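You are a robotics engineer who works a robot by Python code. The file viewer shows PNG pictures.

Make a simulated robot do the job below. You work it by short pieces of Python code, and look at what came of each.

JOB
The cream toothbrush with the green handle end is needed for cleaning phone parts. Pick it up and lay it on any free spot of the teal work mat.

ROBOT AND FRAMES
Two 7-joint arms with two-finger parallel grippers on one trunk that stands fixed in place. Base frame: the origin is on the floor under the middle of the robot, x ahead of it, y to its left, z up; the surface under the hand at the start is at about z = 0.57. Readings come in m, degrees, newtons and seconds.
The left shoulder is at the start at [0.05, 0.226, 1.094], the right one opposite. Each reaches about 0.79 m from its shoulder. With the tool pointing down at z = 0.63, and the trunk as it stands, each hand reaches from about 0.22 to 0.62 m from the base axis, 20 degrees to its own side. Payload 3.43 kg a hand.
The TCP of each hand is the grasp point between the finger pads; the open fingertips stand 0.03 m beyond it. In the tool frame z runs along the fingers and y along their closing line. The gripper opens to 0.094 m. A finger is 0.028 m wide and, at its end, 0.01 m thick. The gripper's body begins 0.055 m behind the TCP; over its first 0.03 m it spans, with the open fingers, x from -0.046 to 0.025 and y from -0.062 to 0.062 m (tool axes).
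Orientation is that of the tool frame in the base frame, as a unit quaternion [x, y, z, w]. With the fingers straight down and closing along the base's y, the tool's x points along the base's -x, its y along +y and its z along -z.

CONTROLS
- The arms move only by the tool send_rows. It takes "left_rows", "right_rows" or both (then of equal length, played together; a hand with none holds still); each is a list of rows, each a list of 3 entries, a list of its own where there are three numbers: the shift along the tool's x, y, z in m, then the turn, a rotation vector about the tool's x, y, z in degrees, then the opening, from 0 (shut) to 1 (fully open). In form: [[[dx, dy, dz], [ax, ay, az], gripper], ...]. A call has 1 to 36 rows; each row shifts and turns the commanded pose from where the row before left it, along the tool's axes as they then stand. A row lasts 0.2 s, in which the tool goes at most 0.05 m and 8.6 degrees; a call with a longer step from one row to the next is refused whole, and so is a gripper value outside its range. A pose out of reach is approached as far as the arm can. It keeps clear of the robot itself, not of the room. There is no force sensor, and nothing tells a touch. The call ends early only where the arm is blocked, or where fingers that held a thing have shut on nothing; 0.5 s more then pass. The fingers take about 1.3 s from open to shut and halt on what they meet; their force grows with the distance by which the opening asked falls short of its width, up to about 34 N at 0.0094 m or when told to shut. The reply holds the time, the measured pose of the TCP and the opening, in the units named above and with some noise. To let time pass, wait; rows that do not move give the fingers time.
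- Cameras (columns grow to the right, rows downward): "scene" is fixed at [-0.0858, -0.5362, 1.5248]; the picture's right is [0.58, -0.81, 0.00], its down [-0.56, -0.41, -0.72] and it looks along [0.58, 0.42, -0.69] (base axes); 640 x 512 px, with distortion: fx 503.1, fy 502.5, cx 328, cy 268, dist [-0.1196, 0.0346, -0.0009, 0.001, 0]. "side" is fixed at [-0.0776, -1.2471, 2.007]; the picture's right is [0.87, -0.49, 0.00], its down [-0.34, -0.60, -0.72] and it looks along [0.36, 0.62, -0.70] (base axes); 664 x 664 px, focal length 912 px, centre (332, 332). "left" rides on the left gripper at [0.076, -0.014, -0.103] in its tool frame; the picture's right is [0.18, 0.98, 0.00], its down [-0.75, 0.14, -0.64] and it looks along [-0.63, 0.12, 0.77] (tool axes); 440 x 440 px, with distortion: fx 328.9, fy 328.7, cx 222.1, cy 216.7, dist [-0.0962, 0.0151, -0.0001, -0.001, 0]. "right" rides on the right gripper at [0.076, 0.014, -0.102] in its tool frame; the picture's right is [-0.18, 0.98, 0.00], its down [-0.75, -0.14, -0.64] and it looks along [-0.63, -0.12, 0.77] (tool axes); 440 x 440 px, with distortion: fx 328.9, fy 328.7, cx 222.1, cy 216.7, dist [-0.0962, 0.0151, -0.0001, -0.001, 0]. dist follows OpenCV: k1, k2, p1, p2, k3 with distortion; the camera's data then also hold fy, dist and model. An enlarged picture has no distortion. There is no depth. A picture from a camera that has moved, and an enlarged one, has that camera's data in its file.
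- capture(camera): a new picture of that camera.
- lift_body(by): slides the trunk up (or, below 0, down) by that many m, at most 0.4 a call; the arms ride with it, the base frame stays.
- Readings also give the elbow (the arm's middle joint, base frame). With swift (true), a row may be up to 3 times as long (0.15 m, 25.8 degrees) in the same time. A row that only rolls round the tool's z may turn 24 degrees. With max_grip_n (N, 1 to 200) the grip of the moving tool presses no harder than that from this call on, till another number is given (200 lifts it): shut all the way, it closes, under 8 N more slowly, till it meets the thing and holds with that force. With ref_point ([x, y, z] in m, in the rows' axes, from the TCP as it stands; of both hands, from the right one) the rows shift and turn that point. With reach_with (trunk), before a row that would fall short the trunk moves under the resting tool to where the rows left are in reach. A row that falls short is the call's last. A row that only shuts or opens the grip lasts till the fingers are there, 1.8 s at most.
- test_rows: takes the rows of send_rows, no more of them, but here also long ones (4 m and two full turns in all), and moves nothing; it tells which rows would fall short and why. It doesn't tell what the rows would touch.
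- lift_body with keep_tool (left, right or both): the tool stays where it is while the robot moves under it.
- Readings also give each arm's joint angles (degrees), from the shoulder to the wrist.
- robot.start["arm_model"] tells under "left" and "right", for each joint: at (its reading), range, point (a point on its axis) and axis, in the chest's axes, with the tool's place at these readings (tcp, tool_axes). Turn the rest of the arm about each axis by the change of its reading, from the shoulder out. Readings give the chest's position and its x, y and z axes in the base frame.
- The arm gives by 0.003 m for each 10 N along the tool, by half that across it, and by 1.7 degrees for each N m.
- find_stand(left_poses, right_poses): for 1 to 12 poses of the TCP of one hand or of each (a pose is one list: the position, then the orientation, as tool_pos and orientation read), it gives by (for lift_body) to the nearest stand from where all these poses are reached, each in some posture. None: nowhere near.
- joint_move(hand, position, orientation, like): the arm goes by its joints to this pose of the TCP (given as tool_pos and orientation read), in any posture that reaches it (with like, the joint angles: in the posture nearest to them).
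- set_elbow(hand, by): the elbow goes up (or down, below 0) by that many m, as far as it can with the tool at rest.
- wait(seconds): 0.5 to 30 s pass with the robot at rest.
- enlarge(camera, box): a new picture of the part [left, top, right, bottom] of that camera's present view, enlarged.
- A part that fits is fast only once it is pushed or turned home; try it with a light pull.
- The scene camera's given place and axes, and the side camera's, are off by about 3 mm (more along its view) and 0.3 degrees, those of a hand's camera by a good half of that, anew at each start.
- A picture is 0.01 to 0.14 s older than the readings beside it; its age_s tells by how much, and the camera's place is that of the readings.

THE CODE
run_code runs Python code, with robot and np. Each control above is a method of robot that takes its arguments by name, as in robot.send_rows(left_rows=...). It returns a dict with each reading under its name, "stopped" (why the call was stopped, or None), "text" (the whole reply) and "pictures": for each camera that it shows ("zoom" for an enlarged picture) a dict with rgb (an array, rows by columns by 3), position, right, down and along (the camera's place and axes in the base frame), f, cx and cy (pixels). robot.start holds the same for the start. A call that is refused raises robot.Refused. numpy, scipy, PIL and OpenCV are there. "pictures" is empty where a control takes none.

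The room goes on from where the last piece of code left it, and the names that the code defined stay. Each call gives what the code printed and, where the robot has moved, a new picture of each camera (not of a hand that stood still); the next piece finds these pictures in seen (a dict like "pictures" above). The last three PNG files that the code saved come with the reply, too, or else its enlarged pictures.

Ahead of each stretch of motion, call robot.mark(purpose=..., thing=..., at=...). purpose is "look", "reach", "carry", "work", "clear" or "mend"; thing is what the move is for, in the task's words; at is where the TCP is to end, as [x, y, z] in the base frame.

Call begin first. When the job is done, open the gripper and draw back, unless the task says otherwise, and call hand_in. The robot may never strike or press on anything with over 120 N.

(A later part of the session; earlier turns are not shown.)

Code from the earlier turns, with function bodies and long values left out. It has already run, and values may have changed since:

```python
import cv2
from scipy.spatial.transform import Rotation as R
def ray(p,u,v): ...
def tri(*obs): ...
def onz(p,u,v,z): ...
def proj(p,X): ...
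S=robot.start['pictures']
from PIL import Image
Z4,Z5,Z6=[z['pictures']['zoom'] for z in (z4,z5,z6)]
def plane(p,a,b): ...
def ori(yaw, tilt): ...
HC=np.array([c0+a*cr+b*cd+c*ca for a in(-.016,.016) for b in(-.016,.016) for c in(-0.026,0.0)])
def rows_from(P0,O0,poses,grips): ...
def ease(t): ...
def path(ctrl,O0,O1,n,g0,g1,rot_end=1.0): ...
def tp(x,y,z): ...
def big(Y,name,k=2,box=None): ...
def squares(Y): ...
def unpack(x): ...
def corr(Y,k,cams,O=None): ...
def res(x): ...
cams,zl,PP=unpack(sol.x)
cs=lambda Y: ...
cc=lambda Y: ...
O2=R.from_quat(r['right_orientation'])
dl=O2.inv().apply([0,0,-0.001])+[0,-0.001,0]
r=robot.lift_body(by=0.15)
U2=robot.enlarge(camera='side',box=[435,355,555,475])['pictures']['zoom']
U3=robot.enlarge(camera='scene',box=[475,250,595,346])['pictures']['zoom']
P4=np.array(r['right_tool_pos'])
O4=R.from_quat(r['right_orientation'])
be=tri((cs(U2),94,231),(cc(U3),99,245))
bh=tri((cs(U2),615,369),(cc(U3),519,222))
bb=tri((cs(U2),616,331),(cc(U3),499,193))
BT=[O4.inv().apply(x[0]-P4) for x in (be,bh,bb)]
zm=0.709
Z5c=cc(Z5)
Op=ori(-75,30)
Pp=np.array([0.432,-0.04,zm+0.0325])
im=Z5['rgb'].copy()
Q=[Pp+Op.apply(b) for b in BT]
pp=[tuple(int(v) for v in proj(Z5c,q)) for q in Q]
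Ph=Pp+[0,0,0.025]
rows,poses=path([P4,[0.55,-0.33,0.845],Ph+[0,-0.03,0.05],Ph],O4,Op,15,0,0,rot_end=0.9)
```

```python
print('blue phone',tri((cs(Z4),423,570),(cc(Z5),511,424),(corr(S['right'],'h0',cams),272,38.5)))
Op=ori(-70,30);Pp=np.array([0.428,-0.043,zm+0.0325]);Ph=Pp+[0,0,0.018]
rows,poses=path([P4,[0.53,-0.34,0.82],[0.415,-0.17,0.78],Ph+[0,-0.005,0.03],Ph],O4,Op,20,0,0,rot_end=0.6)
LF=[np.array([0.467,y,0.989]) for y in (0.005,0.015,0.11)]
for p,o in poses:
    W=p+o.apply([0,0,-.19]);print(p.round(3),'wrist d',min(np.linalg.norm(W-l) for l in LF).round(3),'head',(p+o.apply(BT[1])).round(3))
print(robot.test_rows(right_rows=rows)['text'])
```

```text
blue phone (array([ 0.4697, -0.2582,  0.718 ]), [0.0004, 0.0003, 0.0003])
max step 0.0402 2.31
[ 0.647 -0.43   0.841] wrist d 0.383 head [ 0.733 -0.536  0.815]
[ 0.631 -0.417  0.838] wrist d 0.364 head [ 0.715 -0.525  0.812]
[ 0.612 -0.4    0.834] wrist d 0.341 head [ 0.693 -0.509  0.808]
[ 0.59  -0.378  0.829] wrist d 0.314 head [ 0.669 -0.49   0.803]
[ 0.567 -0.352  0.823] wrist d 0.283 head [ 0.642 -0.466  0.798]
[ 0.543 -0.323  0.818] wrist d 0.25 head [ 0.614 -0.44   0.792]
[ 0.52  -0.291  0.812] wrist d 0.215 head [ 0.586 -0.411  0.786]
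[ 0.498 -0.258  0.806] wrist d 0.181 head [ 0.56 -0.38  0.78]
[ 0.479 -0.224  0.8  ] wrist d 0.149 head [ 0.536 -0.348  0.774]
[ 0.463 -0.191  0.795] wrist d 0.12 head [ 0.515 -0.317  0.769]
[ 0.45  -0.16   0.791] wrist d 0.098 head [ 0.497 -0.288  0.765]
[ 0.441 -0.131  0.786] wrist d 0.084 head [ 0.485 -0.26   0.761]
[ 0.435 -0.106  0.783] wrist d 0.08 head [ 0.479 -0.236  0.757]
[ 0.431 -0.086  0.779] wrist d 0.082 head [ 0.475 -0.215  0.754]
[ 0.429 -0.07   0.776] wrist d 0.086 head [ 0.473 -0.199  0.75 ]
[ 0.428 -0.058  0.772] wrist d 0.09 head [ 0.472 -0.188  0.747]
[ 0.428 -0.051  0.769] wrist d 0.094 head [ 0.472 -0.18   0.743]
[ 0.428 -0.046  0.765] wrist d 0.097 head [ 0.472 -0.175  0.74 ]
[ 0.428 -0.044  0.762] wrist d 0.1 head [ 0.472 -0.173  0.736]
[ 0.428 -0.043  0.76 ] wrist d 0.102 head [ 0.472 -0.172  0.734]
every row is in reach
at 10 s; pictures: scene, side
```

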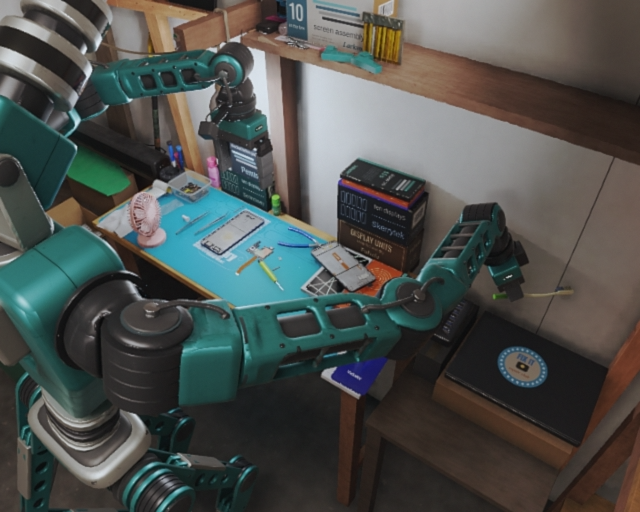

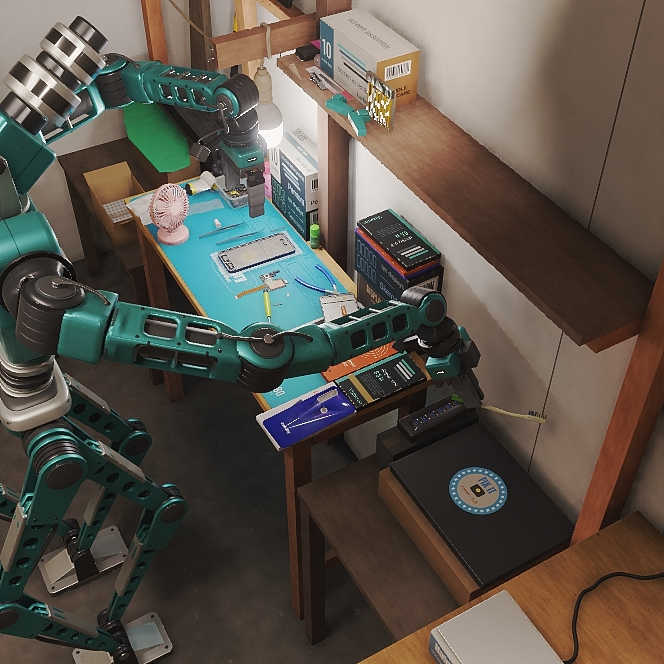

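```python
robot.mark(purpose='carry',thing='cream toothbrush with the green handle end',at=Pp.round(4).tolist())
r=robot.send_rows(right_rows=rows);print(r['text'])
T1=robot.enlarge(camera='right',box=[0,40,260,300])['pictures']['zoom']
T2=robot.enlarge(camera='side',box=[205,290,325,410])['pictures']['zoom']
T3=robot.enlarge(camera='scene',box=[230,265,360,369])['pictures']['zoom']
```

```text
clock: 14.0
left_tool_pos: [0.4814, 0.0627, 1.0198]
left_orientation: [0.0, 1.0, 0.0, 0.0]
left_grip_width: 0.0941
left_joint angles: [95.4, 20.7, -81.6, 84.7, -85.8, 100.6, -115.3]
left_elbow: [0.3398, 0.3176, 1.1551]
right_tool_pos: [0.4286, -0.0423, 0.7596]
right_orientation: [0.554, 0.79, -0.15, 0.214]
right_grip_width: 0.0069
right_joint angles: [67.3, 4.0, -99.6, 79.8, -125.8, 102.3, -29.4]
right_elbow: [0.3305, -0.2261, 1.0015]
right joints allow a turn about the tool's z of: [210.0, -150.0]
trunk travel left (down, up): [-0.152, 0.115]
chest position: [-0.0002, -0.0009, 1.1246]
chest axes: [[1.0, 0.0, 0.0], [0.0, 1.0, 0.0], [0.0, 0.0, 1.0]]
at 14 s; pictures: scene, right, side, 079_zoom.png, 080_zoom.png, 081_zoom.png
```

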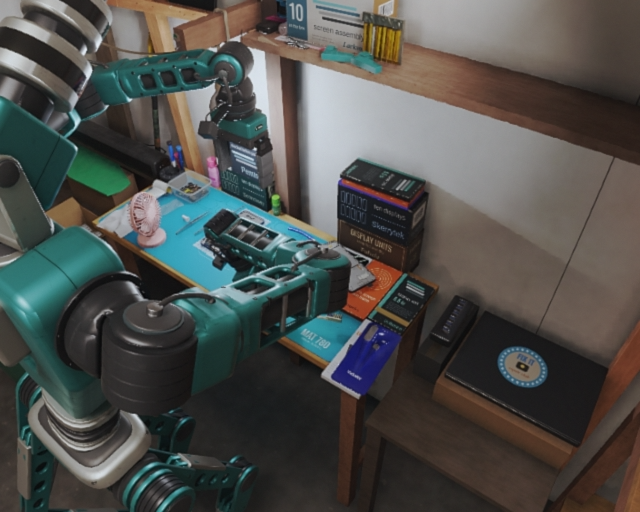

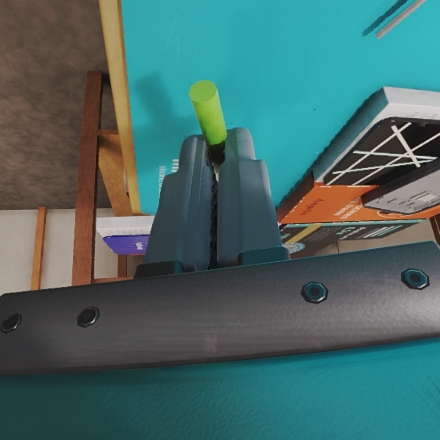

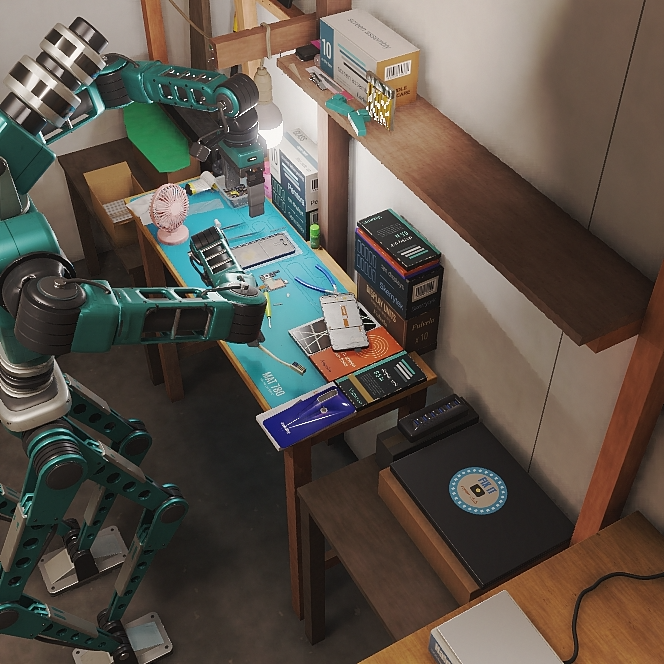

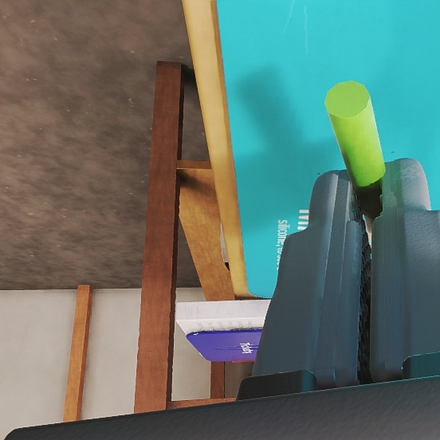

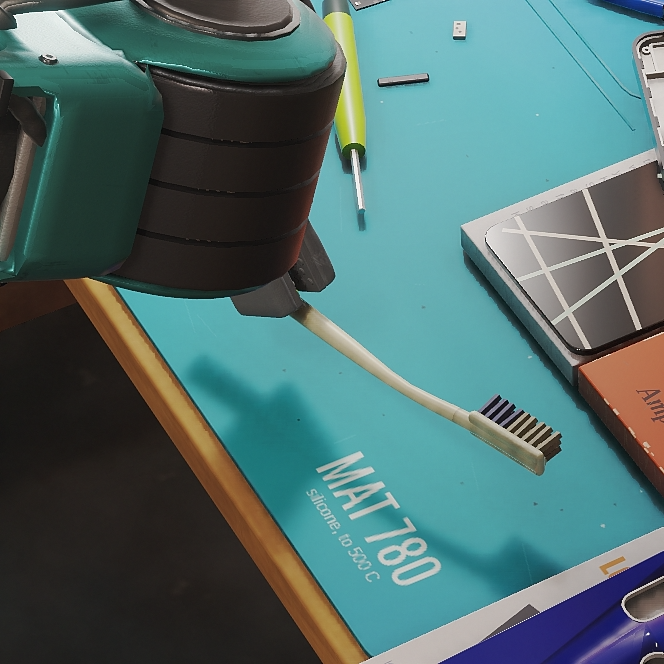

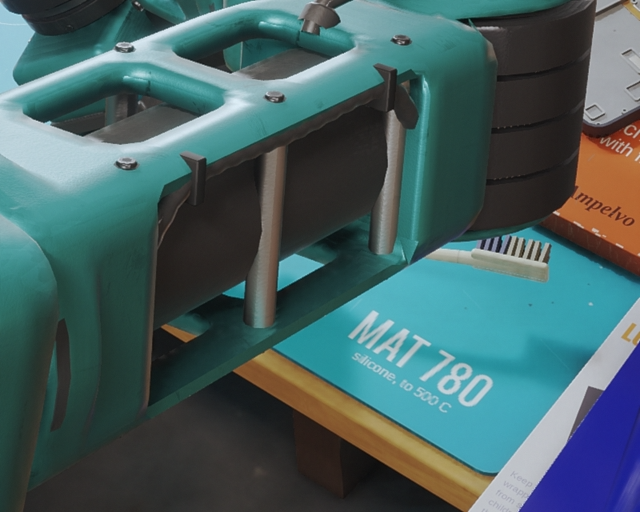

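```python
r5=r;P5=np.array(r['right_tool_pos']);O5=R.from_quat(r['right_orientation'])
H=corr(seen['right'],'h',cams,O5);T1c=corr(T1,'h',cams,O5)
print('s',tri((T1c,281,221),(cs(T2),310,491),(cc(T3),355,355)))
print('M',tri((T1c,299,210),(cs(T2),316,470),(cc(T3),348,335)))
print('speck',tri((H,315,110),(cs(T2),424,307)))
print('box corner',tri((H,384,86),(cs(T2),461,227)))
print('tip',tri((H,379,36),(cs(T2),362,217)))
print('head',tri((cs(T2),542,464),(cc(T3),549,273)),P5+O5.apply(BT[1]))
```

```text
s (array([ 0.4091, -0.116 ,  0.7038]), [0.0005, 0.0004, 0.0005])
M (array([ 0.4158, -0.1073,  0.7036]), [0.0004, 0.0, 0.0004])
speck (array([ 0.4865, -0.0535,  0.7038]), [0.0004, 0.0004])
box corner (array([ 0.5132, -0.0288,  0.7079]), [0.0032, 0.0032])
tip (array([ 0.4879, -0.0024,  0.7075]), [0.0007, 0.0007])
head (array([ 0.4726, -0.172 ,  0.7358]), [0.0005, 0.0005]) [ 0.47250248 -0.17170922  0.7346275 ]
at 14 s; pictures: none, as the robot has not moved
```

```python
Pp=np.array([P5[0],P5[1],0.7366])
robot.mark(purpose='carry',thing='cream toothbrush with the green handle end',at=Pp.round(4).tolist())
rows=[[O5.inv().apply([0,0,-dz]).tolist(),[0,0,0],0.0] for dz in (0.009,0.008,0.004,0.002)]
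r=robot.send_rows(right_rows=rows);print(r['text'])
Q1=robot.enlarge(camera='right',box=[130,50,310,230])['pictures']['zoom']
Q2=robot.enlarge(camera='side',box=[205,290,325,410])['pictures']['zoom']
Q3=robot.enlarge(camera='scene',box=[230,265,360,369])['pictures']['zoom']
```

```text
clock: 15.1
left_tool_pos: [0.4814, 0.0627, 1.0198]
left_orientation: [0.0, 1.0, 0.0, 0.0]
left_grip_width: 0.0941
left_joint angles: [95.4, 20.7, -81.6, 84.7, -85.8, 100.6, -115.3]
left_elbow: [0.3398, 0.3176, 1.1551]
right_tool_pos: [0.427, -0.0426, 0.7369]
right_orientation: [0.554, 0.79, -0.15, 0.214]
right_grip_width: 0.0069
right_joint angles: [65.3, 3.4, -101.3, 77.2, -127.2, 99.6, -29.5]
right_elbow: [0.3232, -0.2238, 0.9936]
right joints allow a turn about the tool's z of: [220.0, -150.0]
trunk travel left (down, up): [-0.152, 0.115]
chest position: [-0.0002, -0.0009, 1.1246]
chest axes: [[1.0, 0.0, 0.0], [0.0, 1.0, 0.0], [0.0, 0.0, 1.0]]
at 15 s; pictures: scene, right, side, 084_zoom.png, 085_zoom.png, 086_zoom.png
```

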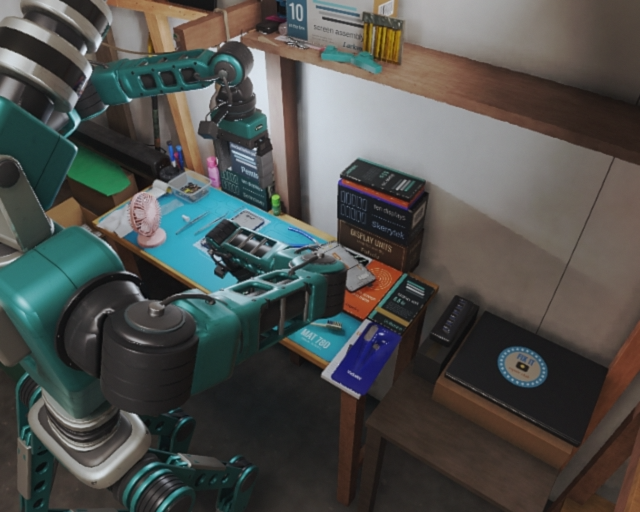

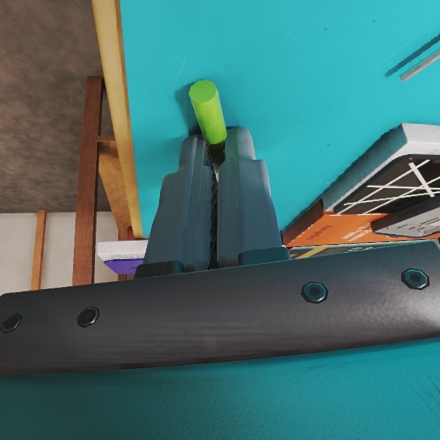

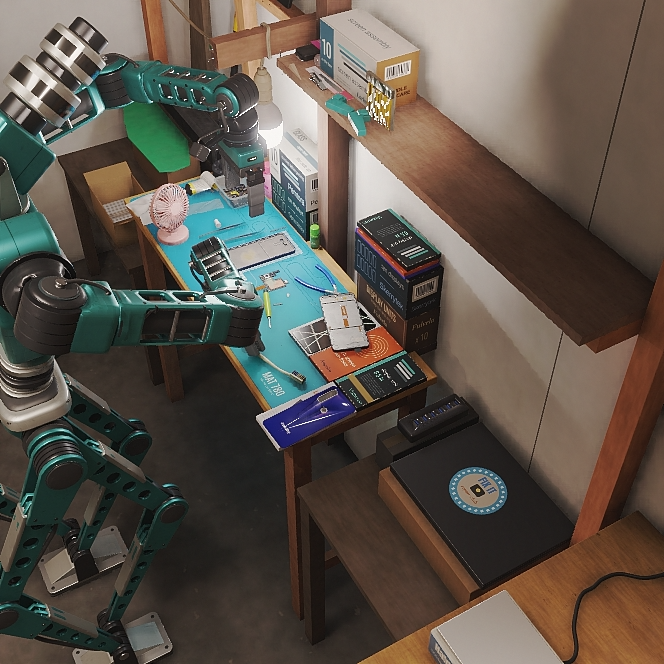

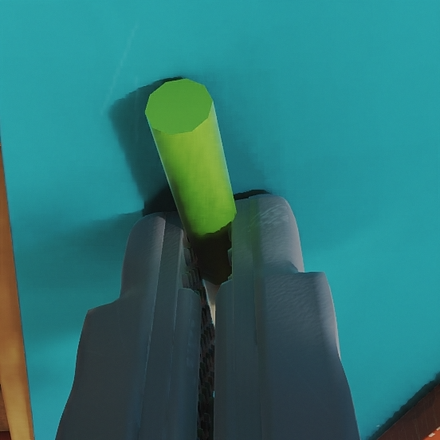

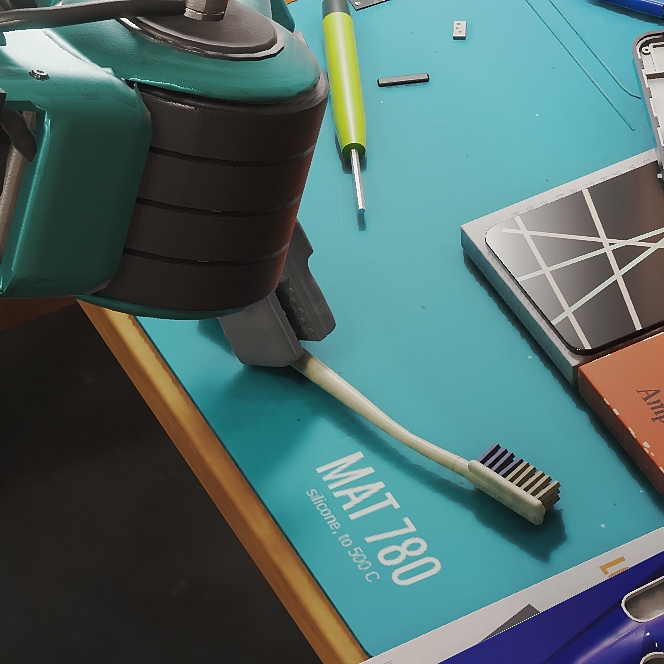

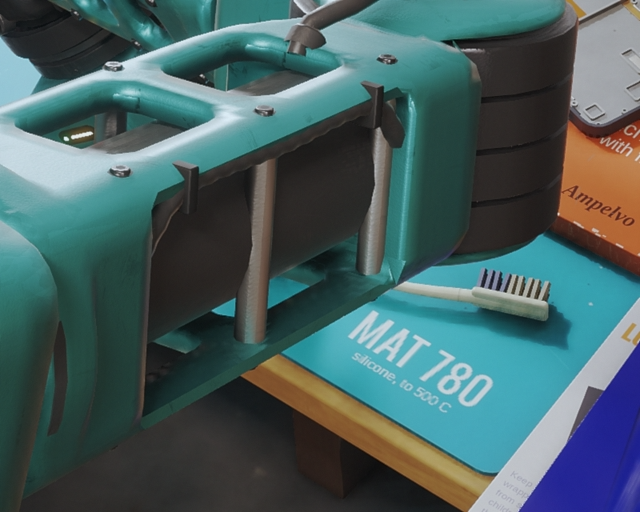

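```python
P6=np.array(r['right_tool_pos']);O6=R.from_quat(r['right_orientation'])
Pe=np.array([0.38,-0.13,0.86])
rows,poses=path([P6,P6+[0,0,0.04],[0.39,-0.06,0.80],Pe],O6,O6,8,0.32,1.0)
rows=[[[0,0,0],[0,0,0],0.32]]+rows
print([min(np.linalg.norm(p+o.apply([0,0,-.19])-l) for l in LF).round(3) for p,o in poses])
t=robot.test_rows(right_rows=rows)['text'];print(t)
if 'every row' in t:
    robot.mark(purpose='clear',thing='cream toothbrush with the green handle end',at=Pe.tolist())
    r=robot.send_rows(right_rows=rows);print(r['text'])
    F2=robot.enlarge(camera='side',box=[205,290,325,410])['pictures']['zoom']
    F3=robot.enlarge(camera='scene',box=[230,265,360,369])['pictures']['zoom']
    robot.capture(camera='left')
```

```text
max step 0.0293 0.0
[np.float64(0.113), np.float64(0.106), np.float64(0.101), np.float64(0.1), np.float64(0.104), np.float64(0.112), np.float64(0.123), np.float64(0.133)]
every row is in reach
clock: 18.0
left_tool_pos: [0.4812, 0.0626, 1.0203]
left_orientation: [0.0, 1.0, 0.0, 0.0]
left_grip_width: 0.0941
left_joint angles: [95.4, 20.7, -81.6, 84.7, -85.8, 100.6, -115.3]
left_elbow: [0.3398, 0.3176, 1.1551]
right_tool_pos: [0.3822, -0.1305, 0.8595]
right_orientation: [0.552, 0.792, -0.147, 0.215]
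right_grip_width: 0.0935
right_joint angles: [91.4, 21.1, -111.1, 112.5, -106.2, 99.4, -17.0]
right_elbow: [0.3419, -0.3154, 1.1243]
right joints allow a turn about the tool's z of: [190.0, -150.0]
trunk travel left (down, up): [-0.152, 0.115]
chest position: [-0.0004, -0.001, 1.1248]
chest axes: [[1.0, 0.0, 0.0002], [0.0, 1.0, 0.0001], [-0.0002, -0.0001, 1.0]]
at 18 s; pictures: scene, right, side, 090_zoom.png, 091_zoom.png
```

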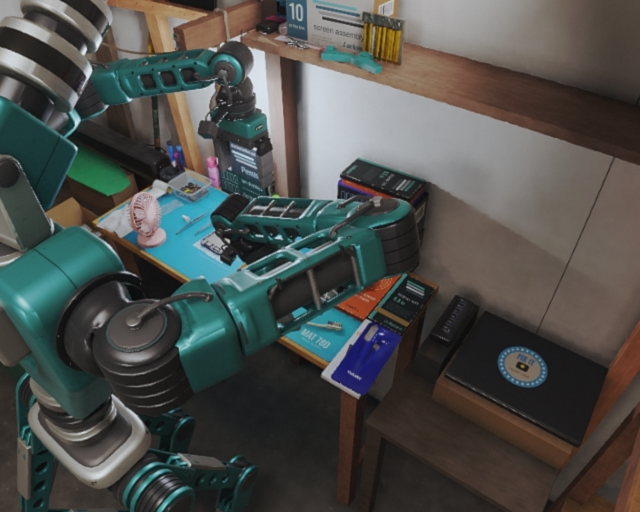

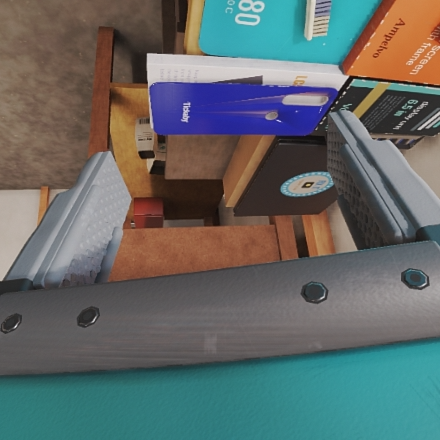

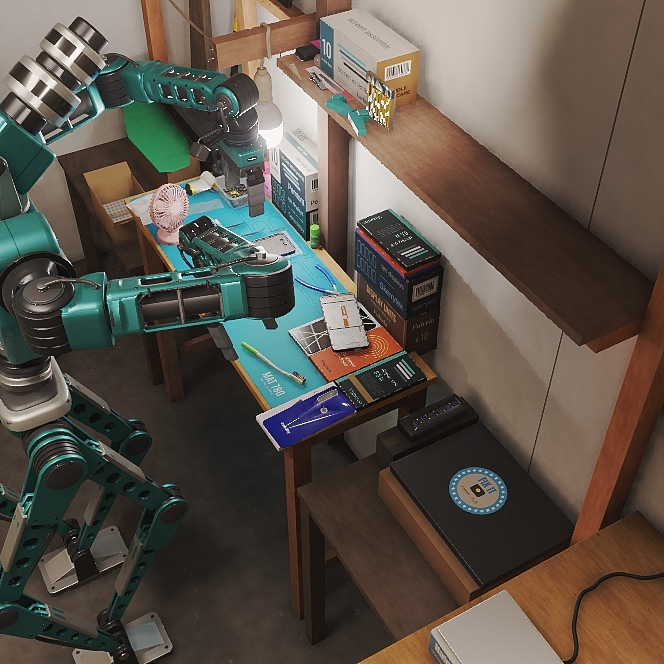

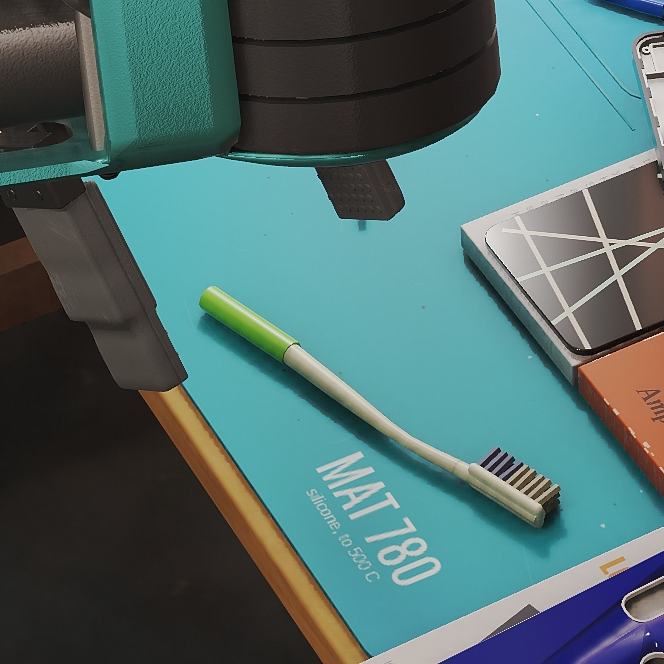

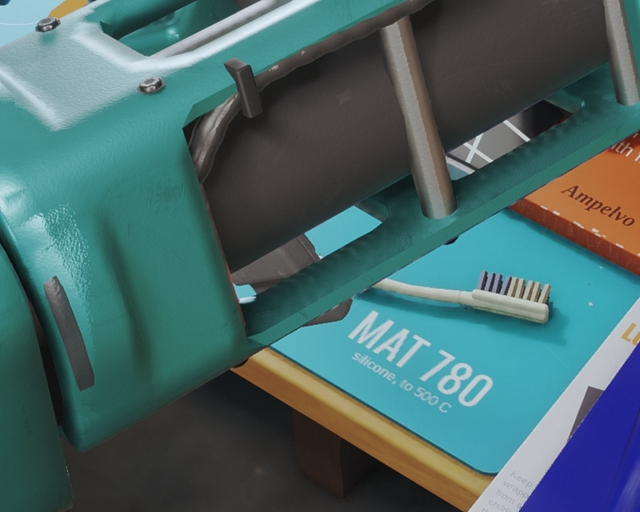

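Request:
hand_in()

```text
Handed in.
```

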